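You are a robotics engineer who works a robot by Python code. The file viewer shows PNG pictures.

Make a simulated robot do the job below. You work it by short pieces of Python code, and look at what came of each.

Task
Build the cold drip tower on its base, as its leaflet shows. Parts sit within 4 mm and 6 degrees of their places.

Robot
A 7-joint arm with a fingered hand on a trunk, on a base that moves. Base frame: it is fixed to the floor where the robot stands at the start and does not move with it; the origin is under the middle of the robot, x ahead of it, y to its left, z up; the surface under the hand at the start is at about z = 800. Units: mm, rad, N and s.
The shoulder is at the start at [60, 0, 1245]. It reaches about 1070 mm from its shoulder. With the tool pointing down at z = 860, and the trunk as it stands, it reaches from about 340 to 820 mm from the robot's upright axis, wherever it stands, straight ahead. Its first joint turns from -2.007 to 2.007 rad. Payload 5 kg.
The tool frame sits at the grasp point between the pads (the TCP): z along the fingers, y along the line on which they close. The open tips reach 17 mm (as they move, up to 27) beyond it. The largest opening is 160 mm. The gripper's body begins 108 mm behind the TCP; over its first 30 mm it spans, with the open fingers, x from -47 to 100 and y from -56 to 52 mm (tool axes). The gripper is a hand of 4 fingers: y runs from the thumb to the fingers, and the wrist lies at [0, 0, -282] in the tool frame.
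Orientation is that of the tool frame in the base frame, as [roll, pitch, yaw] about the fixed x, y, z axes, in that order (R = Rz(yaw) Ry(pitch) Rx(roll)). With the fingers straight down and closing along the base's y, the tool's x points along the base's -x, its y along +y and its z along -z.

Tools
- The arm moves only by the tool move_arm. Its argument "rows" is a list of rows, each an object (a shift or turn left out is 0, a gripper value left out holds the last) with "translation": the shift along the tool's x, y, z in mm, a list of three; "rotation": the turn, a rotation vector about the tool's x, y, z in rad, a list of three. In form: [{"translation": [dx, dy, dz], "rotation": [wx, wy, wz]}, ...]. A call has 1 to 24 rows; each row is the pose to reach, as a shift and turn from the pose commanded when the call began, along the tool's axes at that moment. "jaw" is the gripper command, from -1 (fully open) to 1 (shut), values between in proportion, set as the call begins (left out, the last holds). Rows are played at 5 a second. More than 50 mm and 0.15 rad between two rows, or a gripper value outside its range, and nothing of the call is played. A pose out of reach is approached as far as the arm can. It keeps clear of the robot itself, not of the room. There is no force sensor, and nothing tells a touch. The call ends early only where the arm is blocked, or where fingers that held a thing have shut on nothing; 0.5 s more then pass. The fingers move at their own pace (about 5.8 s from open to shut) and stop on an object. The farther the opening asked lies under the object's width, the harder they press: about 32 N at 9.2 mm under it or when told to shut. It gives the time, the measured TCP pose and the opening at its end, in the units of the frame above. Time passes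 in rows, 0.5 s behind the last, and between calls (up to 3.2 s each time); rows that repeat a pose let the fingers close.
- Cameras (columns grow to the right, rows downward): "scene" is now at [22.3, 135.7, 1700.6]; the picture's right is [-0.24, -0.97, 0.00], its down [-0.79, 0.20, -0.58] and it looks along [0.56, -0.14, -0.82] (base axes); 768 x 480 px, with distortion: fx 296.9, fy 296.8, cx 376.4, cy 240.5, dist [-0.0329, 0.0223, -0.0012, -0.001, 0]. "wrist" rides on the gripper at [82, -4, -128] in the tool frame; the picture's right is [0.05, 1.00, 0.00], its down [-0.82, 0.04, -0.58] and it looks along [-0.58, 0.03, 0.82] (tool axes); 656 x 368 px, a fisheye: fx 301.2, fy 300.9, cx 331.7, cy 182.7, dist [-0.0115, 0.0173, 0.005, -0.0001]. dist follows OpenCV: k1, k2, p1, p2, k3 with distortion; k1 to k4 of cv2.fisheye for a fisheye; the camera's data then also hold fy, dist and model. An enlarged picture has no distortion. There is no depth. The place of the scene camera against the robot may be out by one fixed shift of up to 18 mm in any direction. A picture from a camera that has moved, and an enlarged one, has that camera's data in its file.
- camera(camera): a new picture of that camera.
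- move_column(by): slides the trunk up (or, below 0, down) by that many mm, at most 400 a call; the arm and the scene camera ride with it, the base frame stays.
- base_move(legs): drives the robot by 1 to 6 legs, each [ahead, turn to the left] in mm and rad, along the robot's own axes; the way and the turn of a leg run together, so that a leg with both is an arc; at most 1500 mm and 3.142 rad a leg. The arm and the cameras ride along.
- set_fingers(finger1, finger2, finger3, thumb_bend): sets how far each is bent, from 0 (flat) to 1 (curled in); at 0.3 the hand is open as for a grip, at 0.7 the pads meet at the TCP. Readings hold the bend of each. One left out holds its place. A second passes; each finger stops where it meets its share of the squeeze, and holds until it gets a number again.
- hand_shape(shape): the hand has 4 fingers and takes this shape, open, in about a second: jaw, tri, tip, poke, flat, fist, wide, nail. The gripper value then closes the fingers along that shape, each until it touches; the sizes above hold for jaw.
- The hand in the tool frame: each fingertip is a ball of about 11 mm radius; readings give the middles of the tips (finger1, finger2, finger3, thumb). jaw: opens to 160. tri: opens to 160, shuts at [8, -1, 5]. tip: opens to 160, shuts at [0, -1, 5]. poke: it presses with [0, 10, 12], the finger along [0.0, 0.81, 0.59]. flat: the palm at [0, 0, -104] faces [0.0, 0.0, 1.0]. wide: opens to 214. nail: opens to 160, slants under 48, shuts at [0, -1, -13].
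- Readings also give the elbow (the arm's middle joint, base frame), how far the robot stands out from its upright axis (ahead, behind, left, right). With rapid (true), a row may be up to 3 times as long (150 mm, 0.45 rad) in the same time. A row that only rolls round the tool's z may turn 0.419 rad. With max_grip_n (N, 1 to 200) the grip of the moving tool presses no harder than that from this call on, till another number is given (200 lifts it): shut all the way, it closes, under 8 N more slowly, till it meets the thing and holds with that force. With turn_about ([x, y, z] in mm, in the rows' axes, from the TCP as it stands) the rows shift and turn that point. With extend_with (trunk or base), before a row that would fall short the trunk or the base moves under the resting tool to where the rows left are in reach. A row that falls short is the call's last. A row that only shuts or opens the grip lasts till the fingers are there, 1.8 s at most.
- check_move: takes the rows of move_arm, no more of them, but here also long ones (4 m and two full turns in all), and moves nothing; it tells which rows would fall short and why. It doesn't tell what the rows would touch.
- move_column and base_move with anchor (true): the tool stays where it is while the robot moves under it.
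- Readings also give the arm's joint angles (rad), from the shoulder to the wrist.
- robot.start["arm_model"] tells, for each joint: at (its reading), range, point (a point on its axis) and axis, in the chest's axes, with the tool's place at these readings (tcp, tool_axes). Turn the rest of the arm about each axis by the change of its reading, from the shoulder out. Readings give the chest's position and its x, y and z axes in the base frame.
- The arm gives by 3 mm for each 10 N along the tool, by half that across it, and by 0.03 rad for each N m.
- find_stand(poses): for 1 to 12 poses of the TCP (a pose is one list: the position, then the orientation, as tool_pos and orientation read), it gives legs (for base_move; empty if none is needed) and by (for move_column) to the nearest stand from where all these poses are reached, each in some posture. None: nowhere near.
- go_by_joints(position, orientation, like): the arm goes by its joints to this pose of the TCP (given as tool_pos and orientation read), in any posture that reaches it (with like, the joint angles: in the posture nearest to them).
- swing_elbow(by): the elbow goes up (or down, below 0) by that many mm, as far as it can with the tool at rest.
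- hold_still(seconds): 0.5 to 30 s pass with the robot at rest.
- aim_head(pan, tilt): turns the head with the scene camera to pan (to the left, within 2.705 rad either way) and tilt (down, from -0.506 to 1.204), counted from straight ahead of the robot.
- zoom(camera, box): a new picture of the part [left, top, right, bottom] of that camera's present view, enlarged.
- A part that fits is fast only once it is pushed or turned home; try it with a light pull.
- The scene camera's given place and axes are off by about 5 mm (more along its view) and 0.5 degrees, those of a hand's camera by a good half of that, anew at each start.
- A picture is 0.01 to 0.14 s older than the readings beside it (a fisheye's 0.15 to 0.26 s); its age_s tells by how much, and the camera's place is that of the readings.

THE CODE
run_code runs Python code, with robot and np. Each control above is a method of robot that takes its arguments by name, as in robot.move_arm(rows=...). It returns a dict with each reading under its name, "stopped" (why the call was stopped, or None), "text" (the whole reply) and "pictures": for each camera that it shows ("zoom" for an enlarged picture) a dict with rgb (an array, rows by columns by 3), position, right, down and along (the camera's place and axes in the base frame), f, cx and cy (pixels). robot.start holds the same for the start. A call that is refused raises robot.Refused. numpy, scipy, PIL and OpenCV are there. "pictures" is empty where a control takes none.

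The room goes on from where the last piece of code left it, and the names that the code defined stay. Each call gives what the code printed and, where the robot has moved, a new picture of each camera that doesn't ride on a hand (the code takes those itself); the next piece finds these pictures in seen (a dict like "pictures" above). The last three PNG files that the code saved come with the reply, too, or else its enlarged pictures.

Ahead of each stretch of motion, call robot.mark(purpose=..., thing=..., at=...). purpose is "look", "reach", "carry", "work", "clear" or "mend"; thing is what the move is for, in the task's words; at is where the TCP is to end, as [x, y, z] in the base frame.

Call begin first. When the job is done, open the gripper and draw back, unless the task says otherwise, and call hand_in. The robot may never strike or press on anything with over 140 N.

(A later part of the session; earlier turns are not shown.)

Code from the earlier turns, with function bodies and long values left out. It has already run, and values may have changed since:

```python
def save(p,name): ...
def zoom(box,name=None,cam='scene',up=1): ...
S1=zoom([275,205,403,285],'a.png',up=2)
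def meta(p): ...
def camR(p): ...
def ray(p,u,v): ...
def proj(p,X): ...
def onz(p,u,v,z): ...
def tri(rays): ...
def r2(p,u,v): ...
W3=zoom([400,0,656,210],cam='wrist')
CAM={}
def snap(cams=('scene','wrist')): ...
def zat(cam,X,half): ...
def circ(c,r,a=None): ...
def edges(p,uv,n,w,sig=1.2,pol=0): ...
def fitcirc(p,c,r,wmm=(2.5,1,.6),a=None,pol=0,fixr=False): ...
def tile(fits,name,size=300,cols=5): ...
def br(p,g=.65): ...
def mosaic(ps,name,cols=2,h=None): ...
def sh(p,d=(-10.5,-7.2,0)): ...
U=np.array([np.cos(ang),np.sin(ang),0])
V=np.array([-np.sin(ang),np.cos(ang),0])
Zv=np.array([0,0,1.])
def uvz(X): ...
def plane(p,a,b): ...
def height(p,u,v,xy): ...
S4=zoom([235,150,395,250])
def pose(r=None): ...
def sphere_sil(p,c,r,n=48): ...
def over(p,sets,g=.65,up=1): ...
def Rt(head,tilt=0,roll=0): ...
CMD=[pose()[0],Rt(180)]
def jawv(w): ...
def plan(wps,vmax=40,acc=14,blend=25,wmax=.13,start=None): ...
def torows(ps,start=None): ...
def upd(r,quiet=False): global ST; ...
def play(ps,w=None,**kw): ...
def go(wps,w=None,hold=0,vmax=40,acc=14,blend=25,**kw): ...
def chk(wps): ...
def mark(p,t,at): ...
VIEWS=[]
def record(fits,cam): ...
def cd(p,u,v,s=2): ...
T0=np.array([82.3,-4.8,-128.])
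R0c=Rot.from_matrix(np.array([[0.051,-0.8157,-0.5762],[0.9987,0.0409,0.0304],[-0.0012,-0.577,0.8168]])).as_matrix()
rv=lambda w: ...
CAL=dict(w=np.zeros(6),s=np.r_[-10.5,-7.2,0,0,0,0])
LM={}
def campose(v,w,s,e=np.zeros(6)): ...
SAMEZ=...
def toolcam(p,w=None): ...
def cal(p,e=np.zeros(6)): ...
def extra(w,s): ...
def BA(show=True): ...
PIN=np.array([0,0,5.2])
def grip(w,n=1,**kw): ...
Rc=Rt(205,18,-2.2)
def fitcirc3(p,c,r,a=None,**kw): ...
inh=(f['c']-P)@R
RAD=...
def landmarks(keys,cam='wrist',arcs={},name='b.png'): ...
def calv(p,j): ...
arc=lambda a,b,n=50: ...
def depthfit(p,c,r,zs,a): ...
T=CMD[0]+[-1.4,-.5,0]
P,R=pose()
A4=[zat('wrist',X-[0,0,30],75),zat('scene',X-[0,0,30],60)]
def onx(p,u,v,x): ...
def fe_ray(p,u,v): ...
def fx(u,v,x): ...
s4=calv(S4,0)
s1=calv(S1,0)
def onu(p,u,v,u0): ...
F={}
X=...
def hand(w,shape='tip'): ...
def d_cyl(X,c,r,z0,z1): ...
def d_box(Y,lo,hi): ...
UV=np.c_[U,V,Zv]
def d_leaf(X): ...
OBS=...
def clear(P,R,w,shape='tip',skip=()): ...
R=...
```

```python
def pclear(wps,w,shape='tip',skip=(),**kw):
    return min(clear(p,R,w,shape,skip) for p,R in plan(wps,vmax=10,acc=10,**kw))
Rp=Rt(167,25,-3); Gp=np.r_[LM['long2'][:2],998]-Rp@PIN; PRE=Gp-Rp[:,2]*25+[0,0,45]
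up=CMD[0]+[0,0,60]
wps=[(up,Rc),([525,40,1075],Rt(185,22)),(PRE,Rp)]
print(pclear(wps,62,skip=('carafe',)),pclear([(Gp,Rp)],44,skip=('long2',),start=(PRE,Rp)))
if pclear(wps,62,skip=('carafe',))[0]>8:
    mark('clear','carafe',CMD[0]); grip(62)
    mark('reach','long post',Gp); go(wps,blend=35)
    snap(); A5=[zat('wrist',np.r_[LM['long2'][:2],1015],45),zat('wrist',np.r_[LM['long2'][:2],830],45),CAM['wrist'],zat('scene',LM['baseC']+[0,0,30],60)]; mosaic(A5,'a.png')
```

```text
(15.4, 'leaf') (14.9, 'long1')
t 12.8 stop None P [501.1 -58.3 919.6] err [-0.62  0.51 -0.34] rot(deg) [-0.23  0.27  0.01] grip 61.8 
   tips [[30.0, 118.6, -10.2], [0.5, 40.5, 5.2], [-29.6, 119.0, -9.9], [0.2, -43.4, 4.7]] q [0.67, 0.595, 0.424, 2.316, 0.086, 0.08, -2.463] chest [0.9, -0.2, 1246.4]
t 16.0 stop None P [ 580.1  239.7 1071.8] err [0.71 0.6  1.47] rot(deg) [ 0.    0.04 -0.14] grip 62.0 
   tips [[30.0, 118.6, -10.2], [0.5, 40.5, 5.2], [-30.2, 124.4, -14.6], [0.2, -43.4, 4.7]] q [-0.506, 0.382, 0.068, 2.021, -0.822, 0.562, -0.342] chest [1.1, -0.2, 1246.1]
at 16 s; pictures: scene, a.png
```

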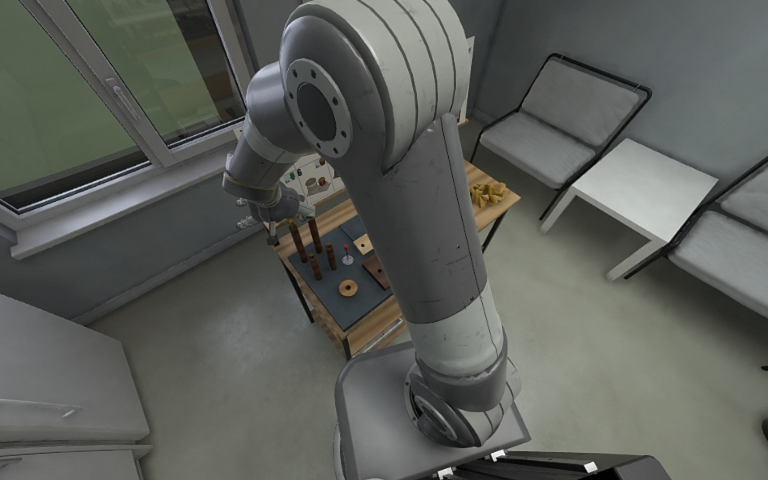

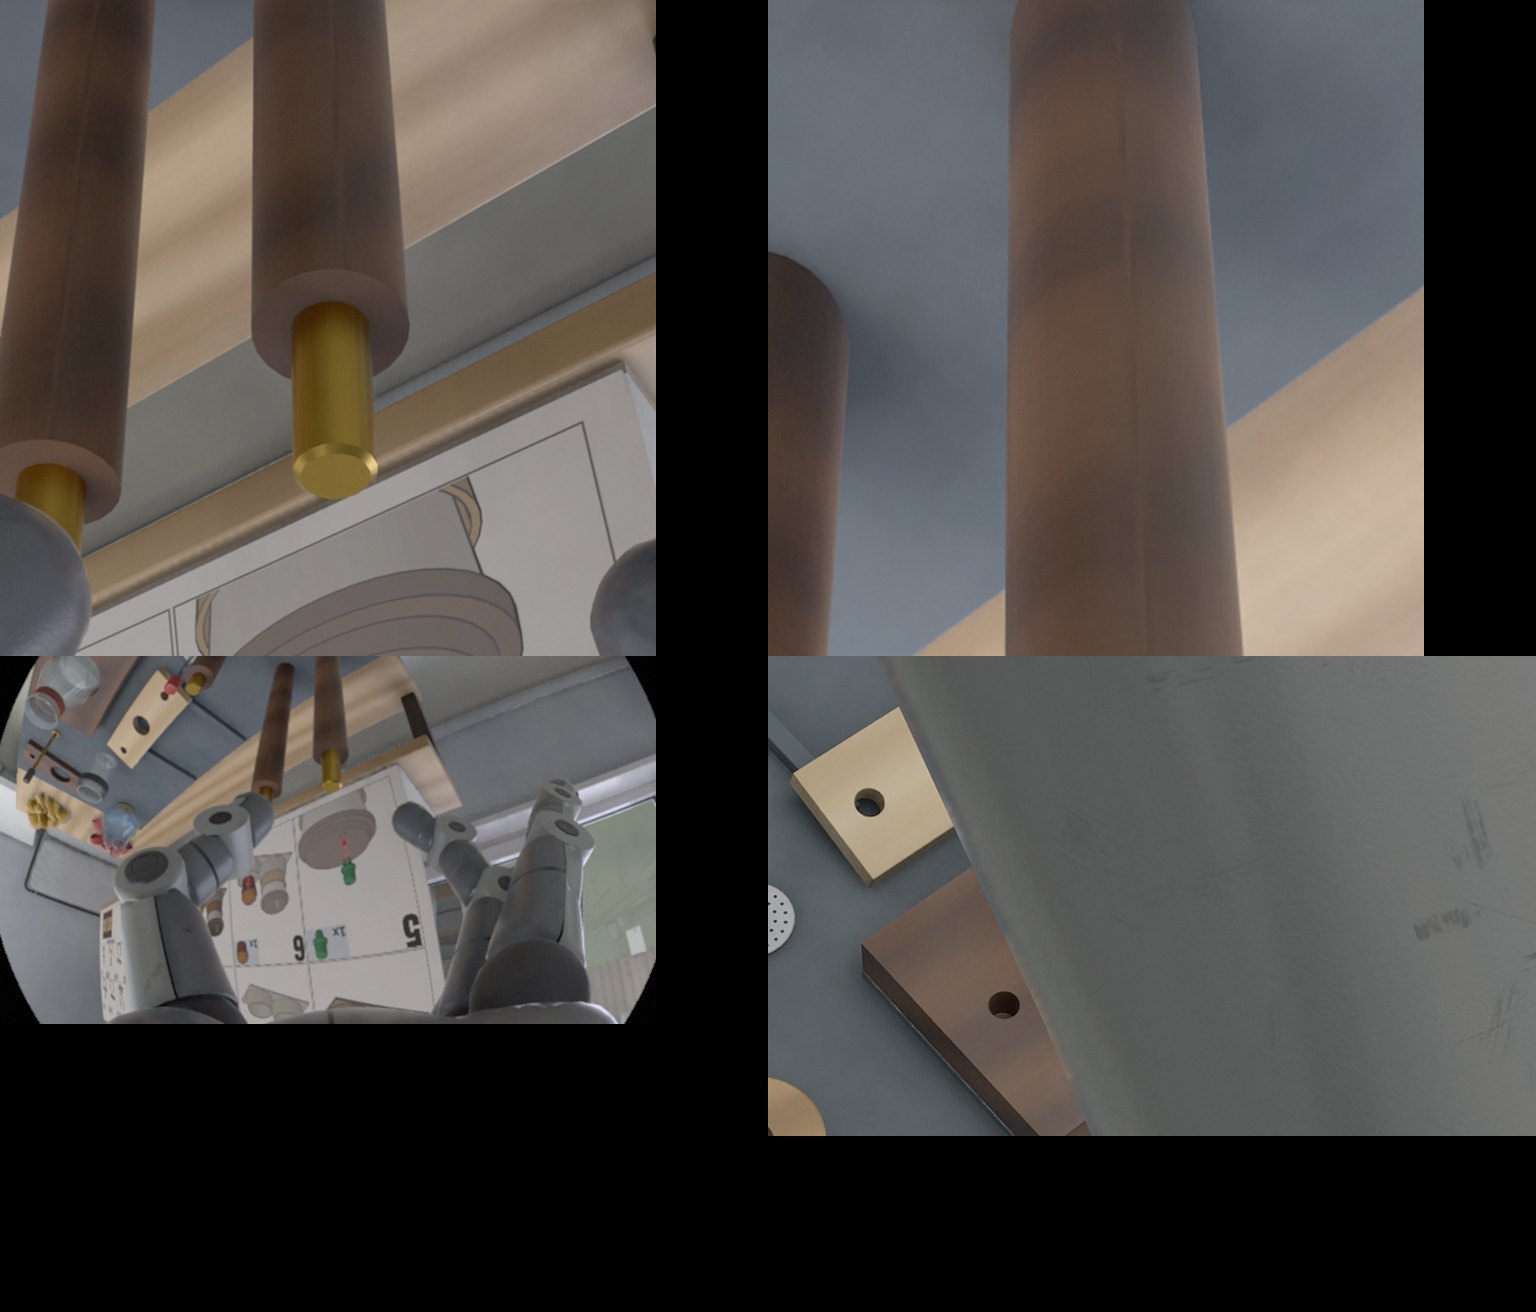

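```python
def fitc(p,c,r,**kw): return fitcirc(p,c,r,**kw)
q=cal(A5[0]); F={}
F['long2s']=fitcirc(q,onz(q,330,326,1008.2),12,wmm=(1,.6,.3)); F['long2']=fitcirc(q,onz(q,335,476,1035.3),4.9,wmm=(.5,.3,.2))
q2=cal(zat('wrist',np.r_[LM['long1'][:2],1008],30)); F['long1s']=fitcirc(q2,np.r_[LM['long1'][:2],1008.2],12,a=arc(30,230),wmm=(1.5,.6,.3))
for k,f in F.items(): print(k,f['c'],f['r'],f['res'])
RAD['dark C']=23.9
q3=cal(zat('wrist',LM['short1'],25)); F['short1']=f=fitcirc(q3,LM['short1'],4.9,wmm=(.6,.4,.2)); print(f['c'],f['r'],LM['short1'])
q4=cal(zat('wrist',LM['basket top'],40)); F['basket top']=f=fitcirc(q4,LM['basket top'],22.5,wmm=(1.5,.8,.5)); print(f['c'],f['r'],LM['basket top'])
G_={}
for k in ('long1','long2'):
    s=cal(zat('scene',np.r_[LM[k][:2],1008],20)); G_[k+'s']=f=fitcirc(s,np.r_[LM[k][:2],1008.2],12,wmm=(1,.6,.4)); print('scene',k,f['c'],f['r'])
tile({**F,**{'s'+k:v for k,v in G_.items()}},'a.png',cols=4,size=380)
for h,t in ((167,25),(170,20),(172,20),(174,18)): R=Rt(h,t,-2.6); print(h,t,clear(np.r_[LM['long2'][:2],998]-R@PIN,R,42,skip=('long2',)))
```

```text
long2s [ 594.3  238.2 1008.2] 12.154366898197848 0.036772145386233746
long2 [ 596.08  237.79 1035.3 ] 5.072837962543084 0.03638500861567806
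long1s [ 619.65  182.88 1008.2 ] 12.151118351021152 0.02491723091888609
[540.32 146.85 964.07] 5.195413648908092 [539.47 146.91 964.07]
[ 660.93 -160.4   900.74] 21.499056560937763 [ 660.88 -161.58  900.74]
scene long1 [ 617.46  182.92 1008.2 ] 11.5548034725657
scene long2 [ 592.6   237.72 1008.2 ] 11.968395583760502
167 25 (15.2, 'long1')
170 20 (13.4, 'long1')
172 20 (12.3, 'long1')
174 18 (10.8, 'long1')
at 16 s; pictures: a.png
```

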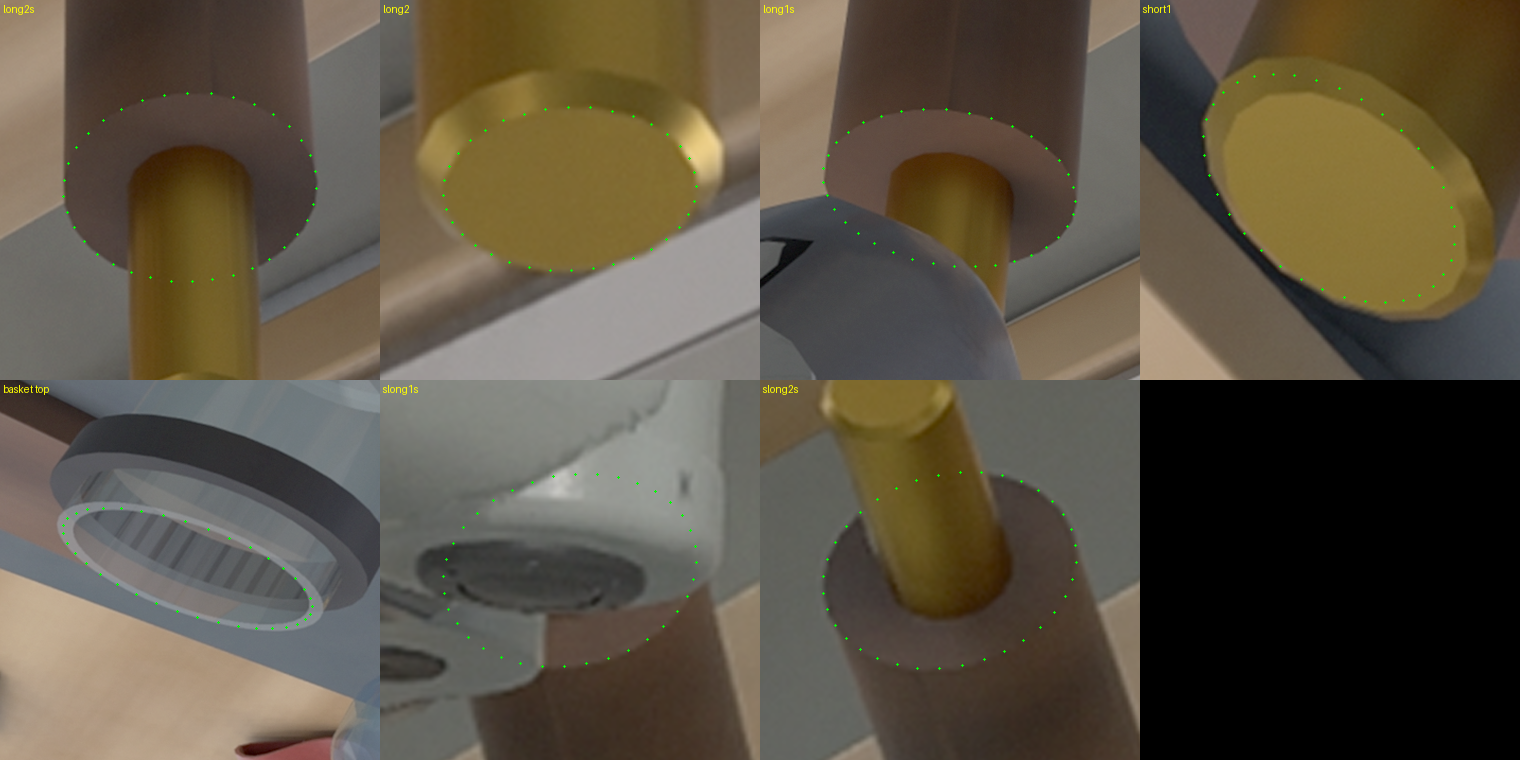

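```python
Fw=landmarks(['valve foot','dark C','dark near'],name='b.png')
for k in ('long2s','long1s'):
    VIEWS[-1]['obs'][k]=(F[k]['d'],F[k]['r'])
    f=fitcirc(s1,np.r_[LM[k[:-1]][:2],1008.2],12,wmm=(1,.6,.4)); VIEWS[0]['obs'][k]=(f['d'],f['r']); Fw['s'+k]=f
    f=fitcirc(calv(W3,1),np.r_[LM[k[:-1]][:2],1008.5],12,wmm=(1.5,.8,.5)); VIEWS[1]['obs'][k]=(f['d'],f['r']); Fw['w'+k]=f
for v in VIEWS:
    for k in ('long1','long2','short1','short2','filter top','globe top'): v['obs'].pop(k,None)
SAMEZ.append(('long1s','long2s'))
tile(Fw,'b.png',cols=4,size=300)
BA()
```

```text
valve foot [-1.26  2.05  0.  ] 8.55 0.011
dark C [-1.88  3.2   0.  ] 23.63 0.139
dark near [-1.83  3.16  0.  ] 5.94 0.248
wrist [-0.38  0.62  0.26] [-0.15 -0.19  0.21] sd [0.48 0.36 0.67] [0.1  0.08 0.08]
scene [-7.37  5.96 -3.75] [0.16 0.65 0.09] sd [2.06 1.69 1.61]
0 scene [0.   0.01 0.  ] [ 0. -0.  0.] {'d fR': 0.8, 'b fL': 0.8, 'leaf1': 0.6, 'basket top': 0.7, 'base c near R': 0.7, 'base c near L': 0.9}
1 wrist [ 0.1  -0.52 -0.32] [-0.04  0.02 -0.08] {'base c near L': 0.8}
2 wrist [-0.02  0.32  0.75] [0.07 0.02 0.01] {}
3 wrist [ 0.16  0.16 -0.15] [ 0.01 -0.   -0.04] {}
4 wrist [-0.29 -0.14 -0.32] [-0.09  0.01  0.07] {}
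  baseR [ 532.49 -120.02  850.57] [ 430.42 -335.69]
  baseL [474.74   4.01 850.67] [ 431.1  -198.88]
  dark near [ 579.72 -309.35  833.1 ] [ 392.37 -527.08]
  dark far [ 711.19 -269.99  833.11] [ 528.08 -547.56]
  valve foot [ 571.69 -215.27  824.57] [ 425.24 -438.57]
  lid [445.07 115.13 841.26] [451.66 -85.72]
  filter foot [555.84  94.7  826.21] [ 543.13 -151.45]
  baseC [503.7  -58.04 850.55] [ 430.82 -267.36]
  dark C [ 645.38 -289.61  833.1 ] [ 460.18 -537.24]
  band hi [700.21  -0.45 910.83] [ 633.12 -299.1 ]
  l nR [ 630.25 -120.73  834.69] [ 518.54 -378.04]
  l fR [681.59 -97.36 850.95] [ 574.94 -378.8 ]
  l nL [557.11  39.99 834.85] [ 520.94 -201.47]
  l fL [607.96  63.09 852.83] [ 576.79 -202.27]
  l hR [647.56 -91.14 842.49] [ 546.81 -358.66]
  l hL [590.86  33.3  843.69] [ 548.61 -221.92]
  d fR [ 737.37 -292.18  834.2 ] [ 542.28 -578.8 ]
  b fL [517.33  54.26 850.57] [ 491.05 -171.6 ]
  leaf1 [810.79 -97.87 988.08] [ 691.57 -434.38]
  leaf2 [ 817.09 -116.28  989.87] [ 689.42 -453.71]
  leaf3 [ 810.29  -82.26 1028.61] [ 697.78 -420.04]
  valve top [ 571.83 -215.43  924.95] [ 425.3  -438.77]
  basket top [ 661.54 -161.39  900.29] [ 529.49 -428.17]
  base c near R [ 489.37 -170.03  850.54] [ 370.09 -362.53]
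  base c near L [409.15   3.62 850.58] [ 371.6  -171.26]
  base c far R [ 598.32 -118.67  850.57] [ 490.53 -362.56]
  long2s [ 592.73  238.15 1009.3 ] [637.68 -37.44]
  long1s [ 618.14  183.4  1009.26] [637.31 -97.8 ]
at 16 s; pictures: b.png
```

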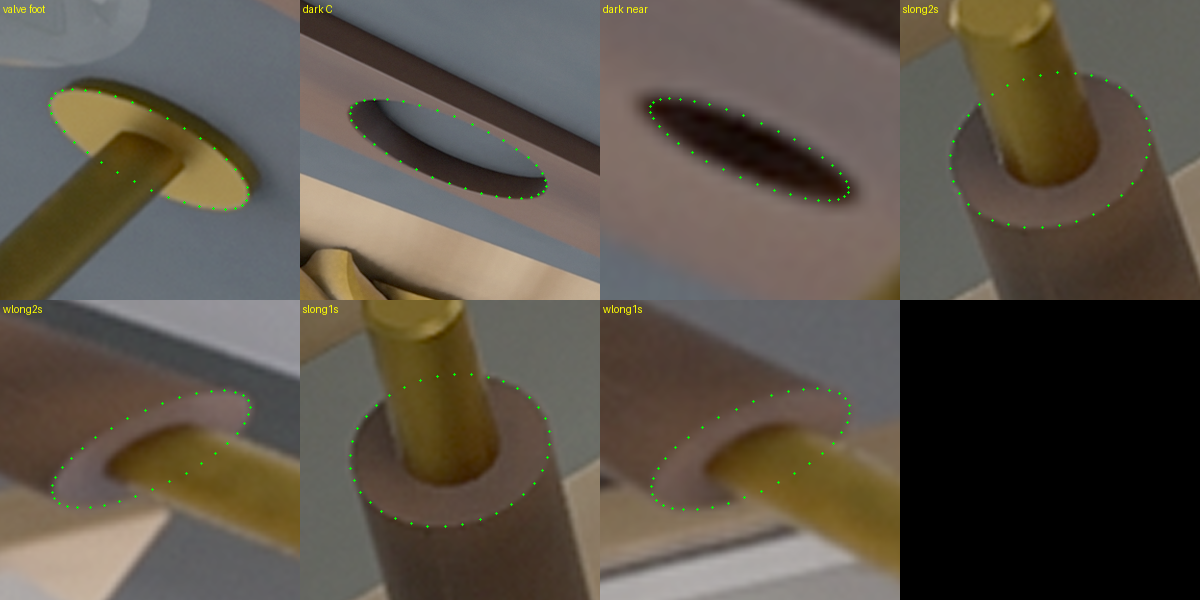

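```python
Rp=Rt(170,20,-2.6); Gp=np.r_[LM['long2s'][:2],998]-Rp@PIN
mark('reach','long post',Gp)
go([(Gp+[-3,0,25],Rp),(Gp-[.3,.3,0],Rp)],w=38,vmax=20,acc=8,blend=10)
def look_post(c,zs,name='a.png'):
    snap(); P,R=pose(); q=cal(zat('wrist',np.r_[c[:2],zs],32))
    f=fitcirc3(q,np.r_[c[:2],zs],12,wmm=(1.5,.6,.3)); m=P+R@PIN
    print('shoulder',f['c'],f['r'],f['c3'],'pinch',m,'offset x,y',(f['c3']-m)[:2]@np.array([R[:2,0]/np.linalg.norm(R[:2,0]),R[:2,1]]).T)
    qb=cal(zoom([262,0,402,60],cam='wrist'))
    mosaic([over(q,[circ(f['c'],f['r'])]),qb],name); return f,q,qb
f,q,qb=look_post(LM['long2s'],1009.3)
```

```text
t 17.7 stop None P [ 590.2  239.2 1002.1] err [-0.44  1.26 -0.78] rot(deg) [-0.12  0.12  0.2 ] grip 36.9 
   tips [[31.1, 126.1, -16.3], [0.5, 29.6, 6.8], [-29.9, 124.8, -14.1], [-0.3, -31.0, 4.2]] q [-0.414, 0.536, 0.117, 1.967, -0.754, 0.48, -0.456] chest [0.7, 0.1, 1246.2]
shoulder [ 591.42  237.69 1009.3 ] 12.012469272542775 [ 591.3   237.7  1009.39] pinch [591.98 239.11 997.22] offset x,y [ 0.41 -1.5 ]
at 18 s; pictures: scene, a.png
```

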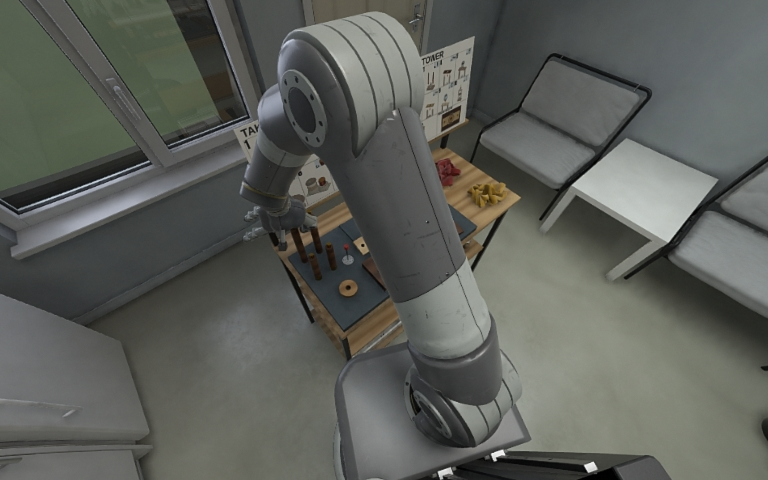

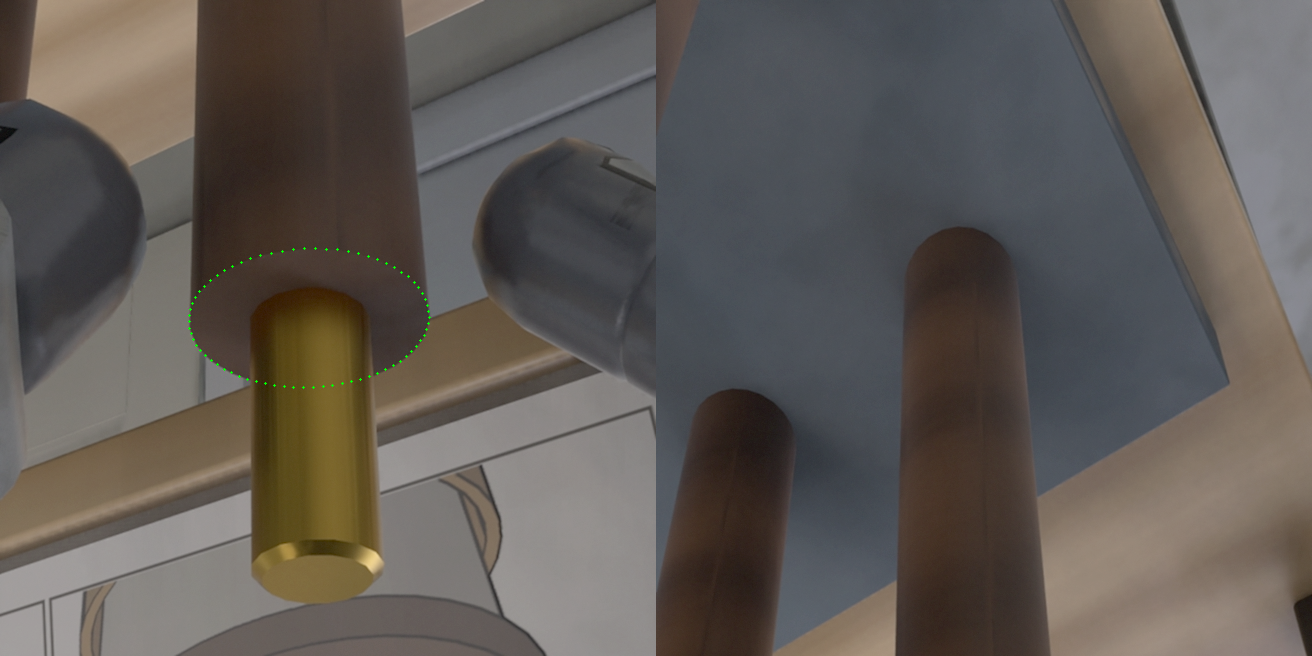

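```python
def campose_tool(q):
    Rr=camR(q)@(R0c@rv(CAL['w'][3:])).T; return q['position']-Rr@(T0+CAL['w'][:3]),Rr
def post_pose(top,bot,name='a.png',fix=lambda p:cal(p),head=170,rb=12):
    q=fix(zat('wrist',top,32)); f=fitcirc3(q,top,12,wmm=(1.5,.6,.3))
    uv=proj(CAM['wrist'],bot)[0]; qb=fix(zoom([uv[0]-45,0,uv[0]+45,max(2*uv[1],24)],cam='wrist'))
    b=np.array(bot,float); b[2]+=f['c3'][2]-top[2]
    g=fitcirc(qb,b,rb,a=arc(head-75,head+75),wmm=(3,1.2,.6),fixr=True)
    P,R=campose_tool(q); print('top',f['c3'],'bottom',g['c'],'res',round(g['res'],2),'| in hand',(f['c3']-P)@R,(g['c']-P)@R,'pinch off',f['c3']-(P+R@PIN))
    mosaic([over(q,[circ(f['c'],f['r'])]),over(qb,[circ(g['c'],g['r'])])],name); return f['c3'],g['c'],P,R
t0,b0,P,R=post_pose(np.r_[LM['long2s'][:2],1009.3],np.r_[LM['long2s'][:2],823.3])
grip(13,max_grip_n=22)
t0,b0,P,R=post_pose(np.r_[LM['long2s'][:2],1009.3],np.r_[LM['long2s'][:2],823.3])
```

```text
top [ 591.32  237.7  1009.37] bottom [591.67 237.93 823.37] res 0.03 | in hand [-2.84 -0.08 -6.29] [ 59.67  -7.58 168.73] pinch off [-1.29 -0.35 11.76]
t 18.8 stop None P [ 590.5  239.  1002. ] err [-0.14  1.06 -0.88] rot(deg) [0.   0.21 0.3 ] grip 21.3 
   tips [[30.9, 109.4, -1.8], [0.8, 18.0, 4.6], [-30.2, 111.9, -4.9], [-0.3, -21.2, 2.7]] q [-0.414, 0.536, 0.115, 1.967, -0.754, 0.48, -0.456] chest [0.9, -0.0, 1246.1]
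top [ 591.5   238.   1009.86] bottom [591.55 238.2  823.86] res 0.03 | in hand [-2.89  0.44 -6.92] [ 59.74  -7.35 168.04] pinch off [-1.37  0.14 12.39]
at 19 s; pictures: scene, a.png
```

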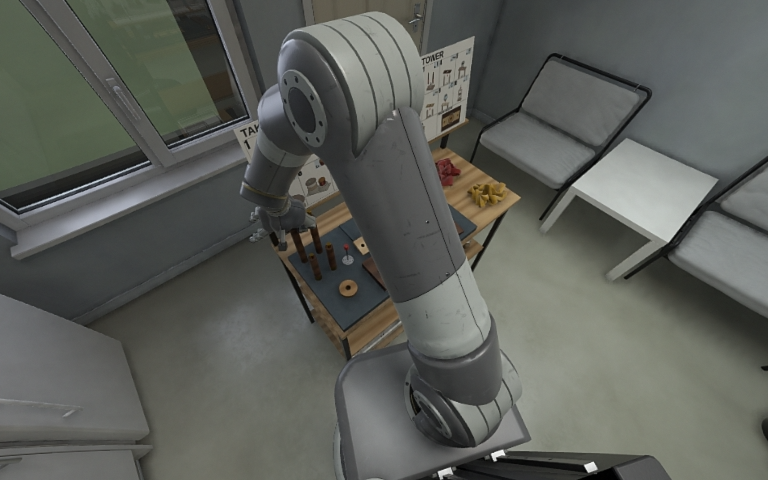

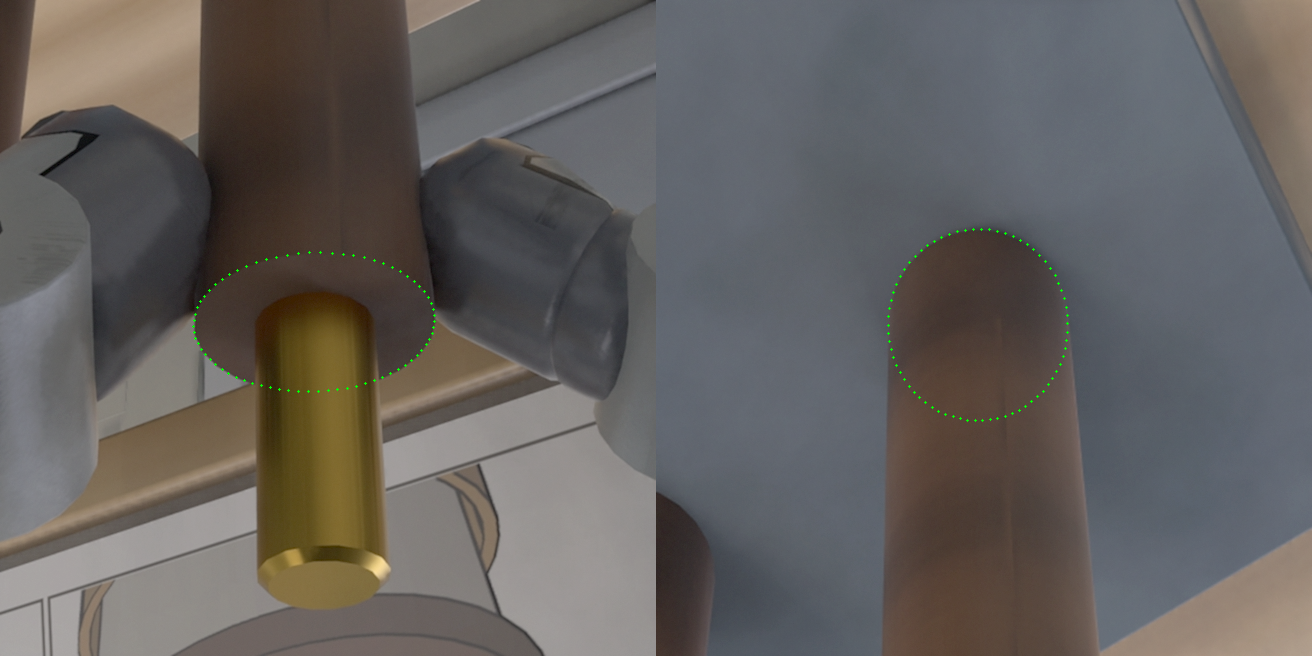

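```python
off=CMD[0]-np.r_[LM['long2s'][:2]-[.6,0],823.4]
T=LM['baseR']+[0,0,28]+off; C0=CMD[0].copy()
del OBS['long2']
wps=[(C0+[0,0,60],Rp),(C0+[0,0,195]-U*25,Rp),(T*.75+C0*.25+[0,0,150],Rp),(T+[0,0,95],Rp),(T,Rp)]
def postclear(wps,off,L=17,**kw):
    best=(99,)
    for p,R in plan(wps,vmax=8,acc=8,**kw):
        X=p-off+np.outer(np.linspace(-L+6,150,20),Zv); rr=np.where(np.linspace(-L+6,150,20)<0,6,12)
        for k,f in OBS.items():
            if k not in ('foam','base'): best=min(best,(round(float((f(X.copy())-rr).min()),1),k))
    return best
print(pclear(wps,24,blend=35),postclear(wps,off,blend=35),len(plan(wps,40,10,35)))
assert postclear(wps,off,blend=35)[0]>12
mark('carry','long post',T-[0,0,28])
go(wps,vmax=40,acc=9,blend=35)
snap(); P,R=pose(); A6=[zat('scene',LM['baseR']+[0,0,20],40),CAM['wrist']]; mosaic(A6,'b.png')
t1,b1,P,R=post_pose(LM['baseR']+[0,0,28+186],LM['baseR']+[0,0,28])
```

```text
(16.8, 'leaf') (30.3, 'carafe') 21
t 23.4 stop None P [ 531.4 -120.1 1056.6] err [ 0.4   0.13 -1.45] rot(deg) [-0.07  0.11 -0.12] grip 21.2 
   tips [[29.9, 103.0, 1.5], [0.8, 18.0, 4.6], [-30.5, 97.4, 4.3], [-0.3, -21.2, 2.7]] q [0.265, 0.227, -0.035, 2.276, 0.209, 0.36, -2.046] chest [1.0, -0.3, 1246.2]
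top [ 531.48 -120.7  1065.02] bottom [ 532.88 -121.22  879.02] res 0.04 | in hand [-2.56  0.71 -7.41] [ 59.38  -7.52 167.79] pinch off [-1.83  0.5  12.75]
at 23 s; pictures: scene, b.png, a.png
```

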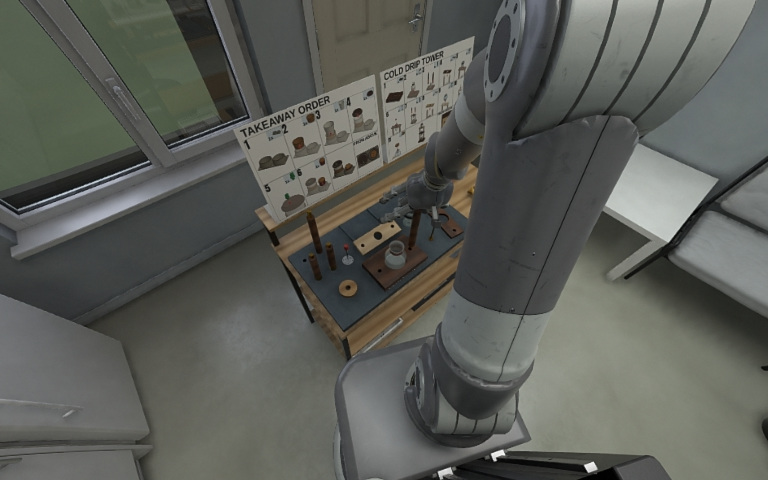

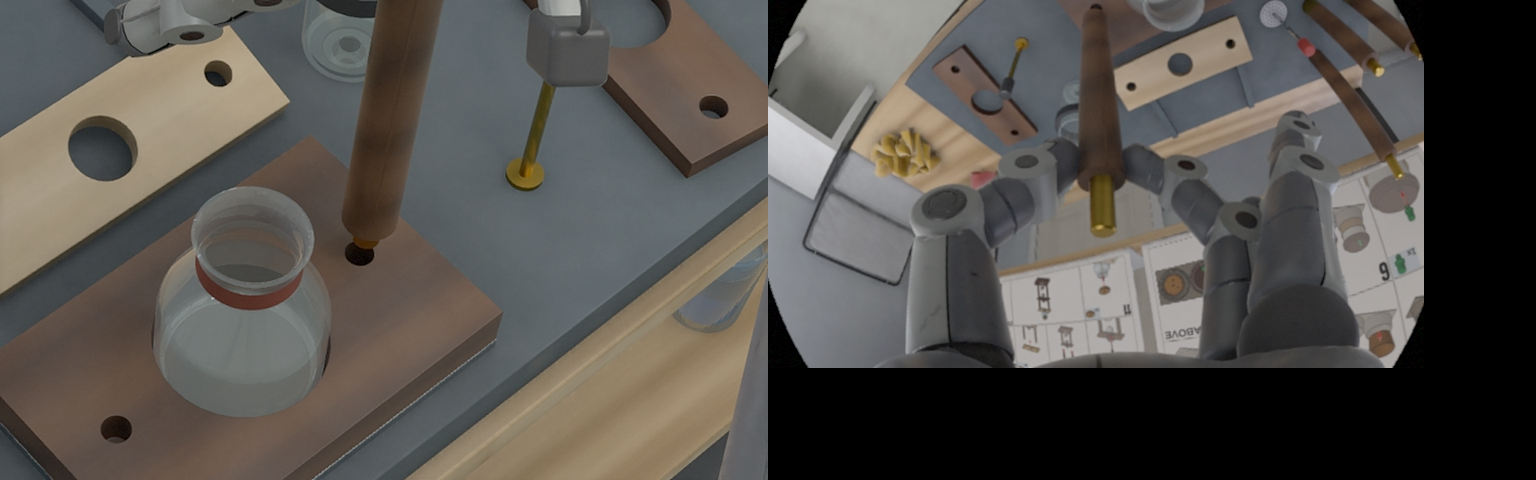

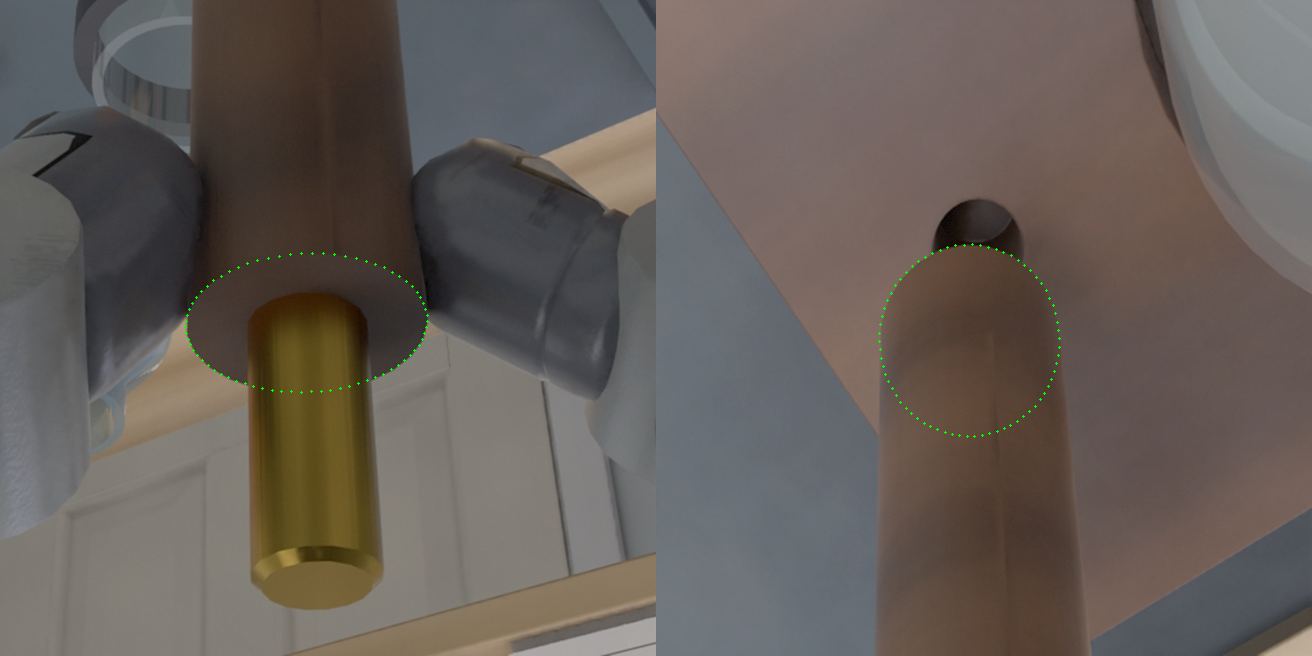

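```python
def zat(cam,X,half):
    p=CAM[cam]; X=np.array(X,float); uv=proj(p,X)[0]; d=np.linalg.norm(X-p['position']); H,W=p['rgb'].shape[:2]
    h=max(half/d*p['f'],30); wv=h*1.6 if cam=='scene' else h
    hv=max(min(h,uv[1],H-uv[1]),12)
    b=[max(0,uv[0]-wv),max(0,uv[1]-hv),min(W,uv[0]+wv),min(H,max(uv[1]+hv,24))]
    return zoom([round(x) for x in b],cam=cam)
Fw=landmarks(['baseR','valve foot','dark near','dark far','filter foot'],arcs={'baseR':(90,250)},name='b.png')
BA(False); j=len(VIEWS)-1
t1,b1,P,R=post_pose(t1,b1,fix=lambda p:calv(p,j)); print('hole',LM['baseR'],'d',b1-LM['baseR'])
s=cal(zat('scene',LM['baseR']+[0,0,15],20)); F={}
F['hole']=fitcirc(s,LM['baseR'],6.45,a=arc(50,260),wmm=(1.,.6,.4)); F['bot']=fitcirc(s,b1,12,a=np.r_[arc(75,125,25),arc(185,235,25)],wmm=(1,.6,.4),fixr=True)
for k,f in F.items(): print(k,f['c'],f['r'])
print(depthfit(s,F['bot']['c'],5.9,np.arange(856,870,.25),arc(110,200)))
tile(F,'c.png',size=500)
```

```text
baseR [0.7  0.44 0.  ] 6.31 0.017
valve foot [1.   0.46 0.  ] 8.55 0.019
dark near [1.26 0.54 0.  ] 6.72 0.057
dark far [1.07 0.7  0.  ] 6.63 0.031
filter foot [ 0.24 -0.54  0.  ] 18.95 0.038
wrist [-0.55  0.54  0.25] [-0.11 -0.19  0.21] sd [0.46 0.35 0.62] [0.09 0.08 0.07]
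scene [-6.69  5.8  -3.89] [0.13 0.65 0.06] sd [2.03 1.66 1.54]
0 scene [0.   0.01 0.  ] [ 0. -0.  0.] {'d fR': 0.8, 'b fL': 0.7, 'leaf1': 0.6, 'basket top': 0.7, 'base c near R': 0.7, 'base c near L': 0.9}
1 wrist [ 0.28 -0.37 -0.44] [-0.04 -0.   -0.06] {'base c near L': 0.8}
2 wrist [0.05 0.33 0.64] [0.07 0.01 0.01] {}
3 wrist [ 0.29  0.24 -0.22] [ 0.01 -0.01 -0.03] {}
4 wrist [-0.25 -0.17 -0.41] [-0.09 -0.    0.09] {}
5 wrist [-0.44 -0.21  0.36] [ 0.02  0.03 -0.07] {'filter foot': 0.4}
top [ 531.24 -121.14 1065.16] bottom [ 532.32 -121.47  879.16] res 0.03 | in hand [-2.77  0.63 -7.18] [ 59.37  -7.53 167.95] pinch off [-1.57  0.37 12.6 ]
hole [ 532.64 -119.94  850.61] d [-0.31 -1.53 28.55]
hole [ 532.38 -120.    850.61] 6.251800903864948
bot [ 531.49 -121.27  879.16] 12
(np.float64(863.75), np.float64(1.1047520052149622))
at 23 s; pictures: b.png, a.png, c.png
```

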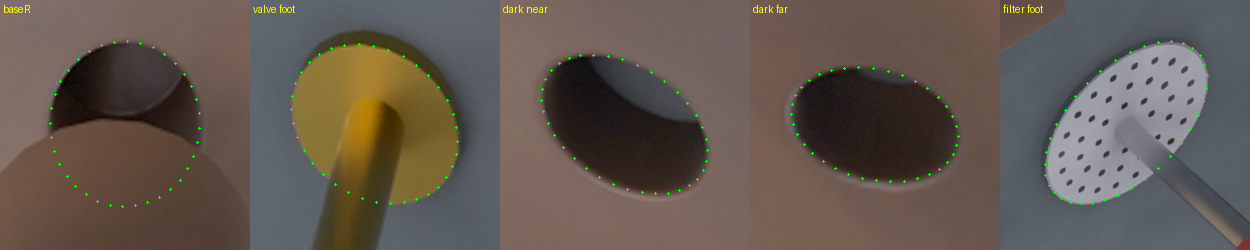

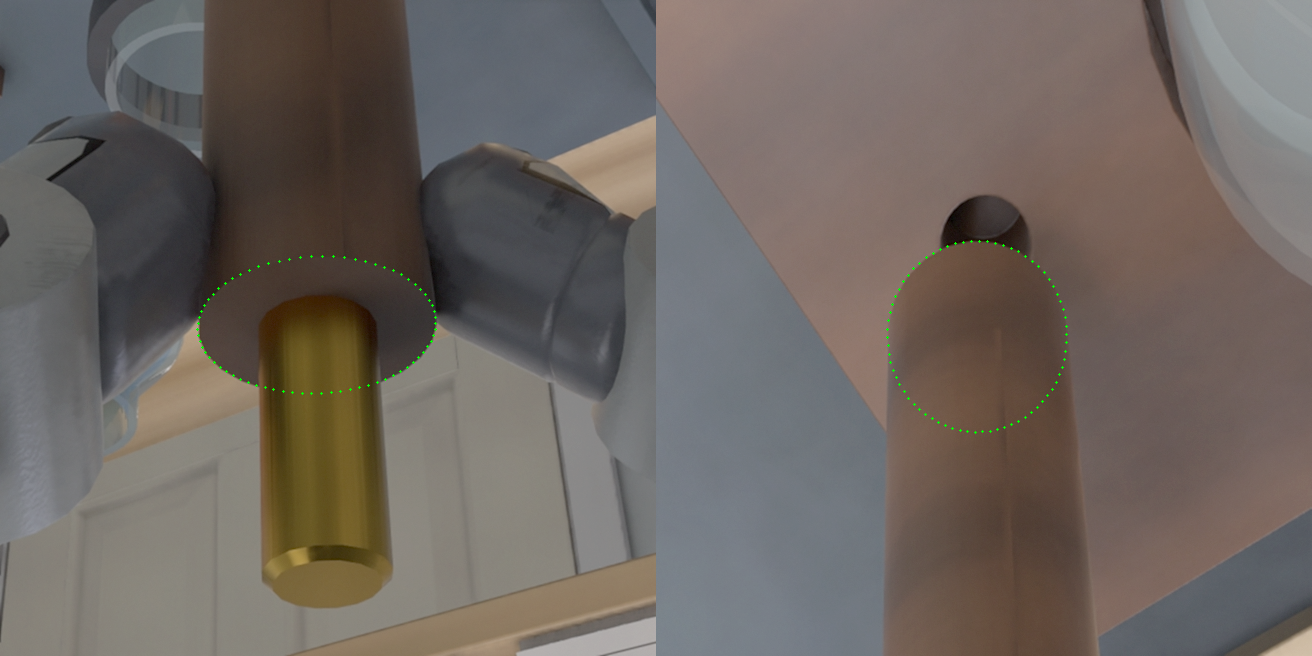

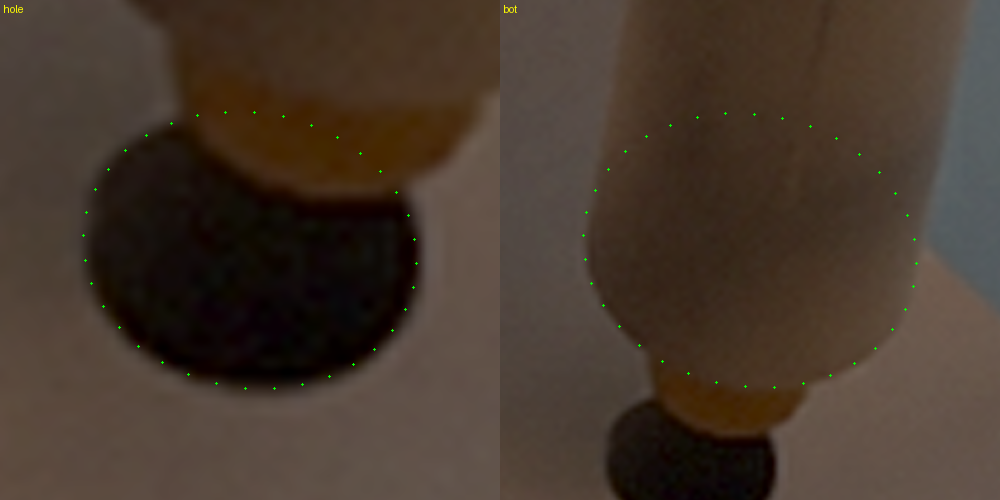

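```python
go([(CMD[0]+[.4,1.45,-10],Rp)],vmax=6,acc=4)
def pin_check(hole,t,b,head,name='a.png'):
    snap(); t1,b1,P,R=post_pose(t,b,head=head,name=name)
    s=cal(zat('scene',hole+[0,0,15],20)); f=fitcirc(s,b1,12,a=np.r_[arc(75,125,25),arc(185,235,25)],wmm=(1.5,.6,.4),fixr=True)
    print('wrist d',b1-hole,'scene d',f['c']-hole); tile({'s':f},'c.png',size=400); return t1,b1
t1,b1=pin_check(LM['baseR'],t1+[.4,1.45,-10],b1+[.4,1.45,-10],170)
for k in ('valve foot','dark near'):
    print(k,fitcirc(cal(zat('wrist',LM[k],18)),LM[k],RAD[k])['c']-LM[k])
```

```text
t 24.5 stop None P [ 530.1 -118.1 1047.3] err [-1.3   0.68 -0.75] rot(deg) [-0.07  0.11 -0.12] grip 21.2 
   tips [[29.9, 103.0, 1.5], [0.8, 18.0, 4.6], [-30.5, 97.4, 4.3], [-0.3, -21.2, 2.7]] q [0.276, 0.248, -0.021, 2.283, 0.232, 0.33, -2.053] chest [0.9, -0.1, 1246.2]
top [ 531.14 -119.23 1054.68] bottom [ 531.74 -119.29  868.68] res 0.03 | in hand [-2.84  0.64 -7.13] [ 59.7   -7.49 167.85] pinch off [-1.47  0.35 12.58]
wrist d [-0.9   0.65 18.07] scene d [-1.33 -0.16 18.07]
valve foot [0.38 0.52 0.  ]
dark near [0.51 0.24 0.  ]
at 24 s; pictures: scene, a.png, c.png
```

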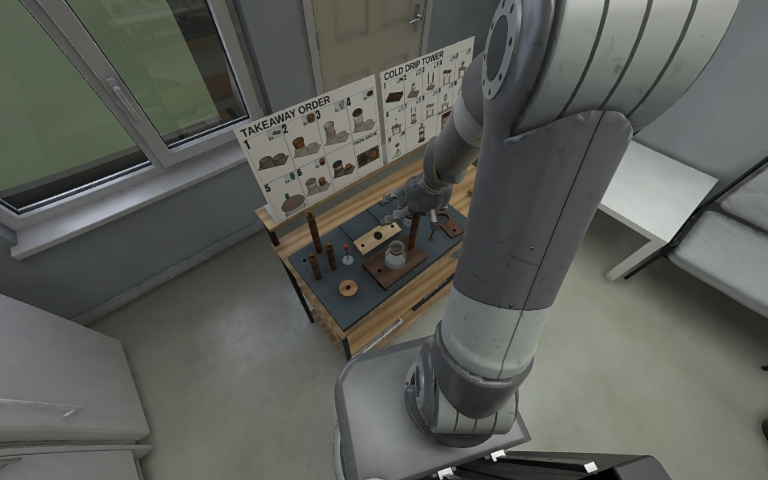

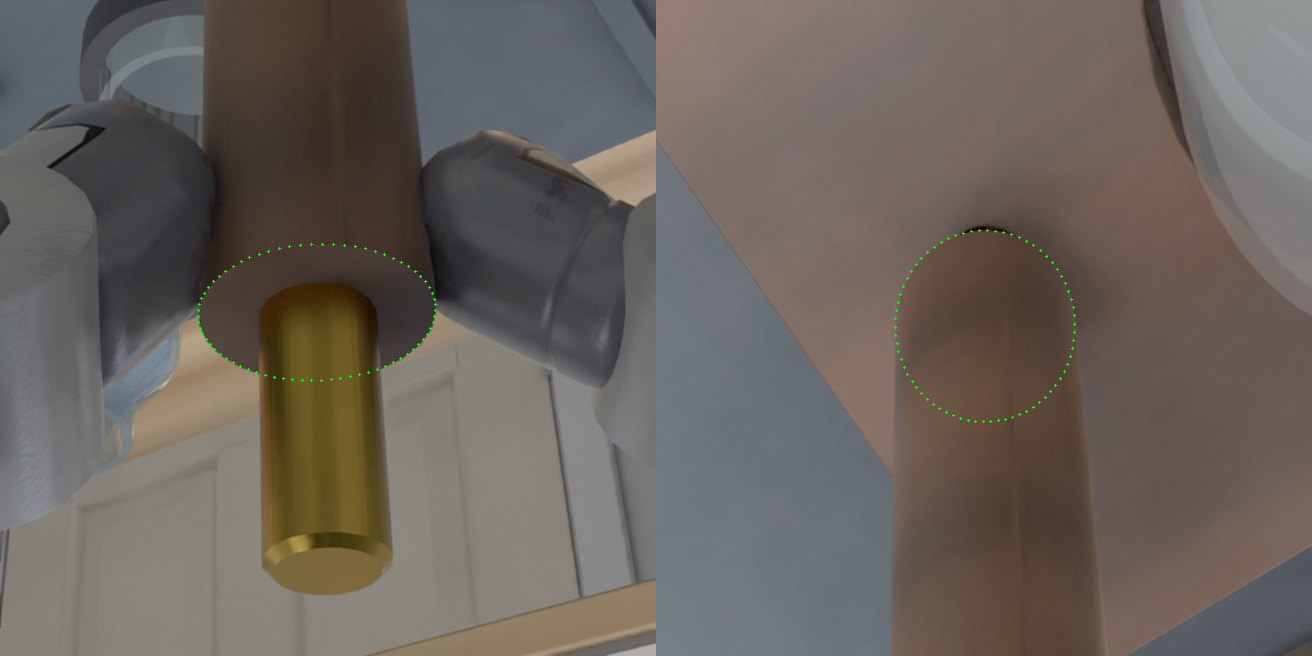

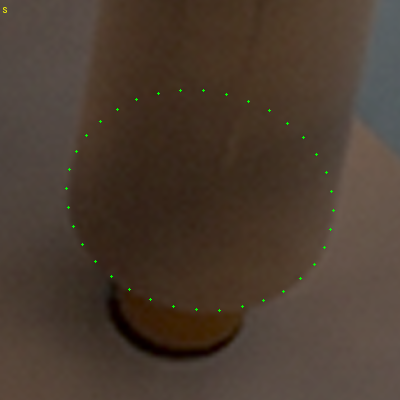

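```python
T=CMD[0]+[1.1,-.1,0]
mark('work','long post',T-[0,0,21])
play([(T-[0,0,d],Rp) for d in (.5,2,4.5,8,12,16,19,21)])
t1,b1=pin_check(LM['baseR'],t1+[1,0,-18],b1+[1,0,-18],170)
```

```text
t 26.4 stop stopped in row 8: the held thing left the tool; the commanded pose is now the measured one P [ 530.7 -117.2 1027.7] err [-1.8   1.68  0.65] rot(deg) [-0.07  0.11 -0.12] grip 11.0 
   tips [[29.9, 103.0, 1.5], [-0.4, 5.0, 1.0], [-29.3, 95.0, 4.2], [0.1, -12.5, 1.5]] q [0.309, 0.295, 0.016, 2.29, 0.279, 0.265, -2.07] chest [0.7, -0.0, 1246.0]
clock: 26.4
tool_pos: [530.7, -117.2, 1027.7]
orientation: [3.095, 0.347, 2.949]
grip_width: 11.0
shape: tip
bend: [0.18, 0.73, 0.27, 0.67]
fingertips: [[29.9, 103.0, 1.5], [-0.4, 5.0, 1.0], [-29.3, 95.0, 4.2], [0.1, -12.5, 1.5]]
joint angles: [0.309, 0.295, 0.016, 2.29, 0.279, 0.265, -2.07]
elbow: [205.4, -46.2, 1605.7]
joints allow a turn about the tool's z of: [6.109, -2.094]
trunk travel left (down, up): [-854.0, 136.0]
robot x, y, heading: [2.9, -1.6, -0.007]
stands out: [592.0, 302.0, 345.0, 345.0]
chest position: [0.7, -0.0, 1246.0]
chest axes: [[1.0, 0.0, 0.0001], [0.0, 1.0, -0.0002], [-0.0001, 0.0002, 1.0]]
head pan, tilt: [-0.248, 0.956]
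stopped in row 8: the held thing left the tool; the commanded pose is now the measured one
Traceback (most recent call last):
  File "code34", line 4, in <module>
    play([(T-[0,0,d],Rp) for d in (.5,2,4.5,8,12,16,19,21)])
    ~~~~^^^^^^^^^^^^^^^^^^^^^^^^^^^^^^^^^^^^^^^^^^^^^^^^^^^^
  File "code12", line 46, in play
    print(r['text']); CMD[0],CMD[1]=pose(r); raise RuntimeError('stopped')
                                             ^^^^^^^^^^^^^^^^^^^^^^^^^^^^^
RuntimeError: stopped
at 26 s; pictures: scene
```

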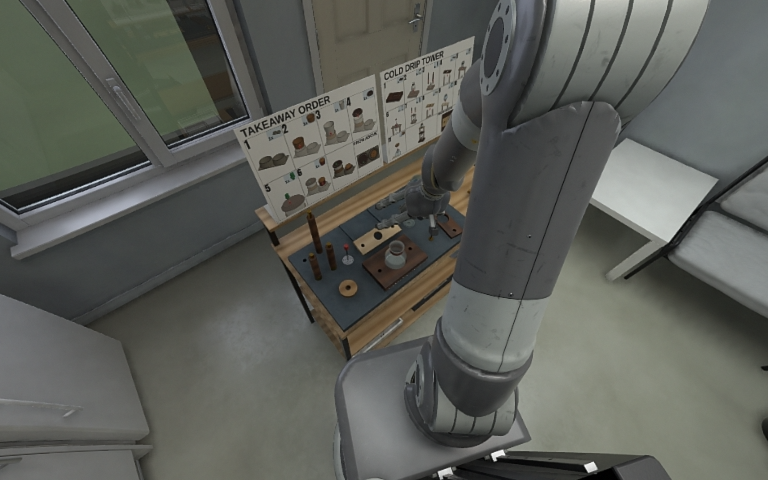

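```python
snap()
mosaic([zoom([270,170,500,380])],'a.png',cols=1,h=960)
mosaic([CAM['wrist']],'b.png',cols=1,h=736)
mosaic([zoom([100,0,560,100],cam='wrist')],'c.png',cols=1,h=1000)
```

```text
at 28 s; pictures: a.png, b.png, c.png
```

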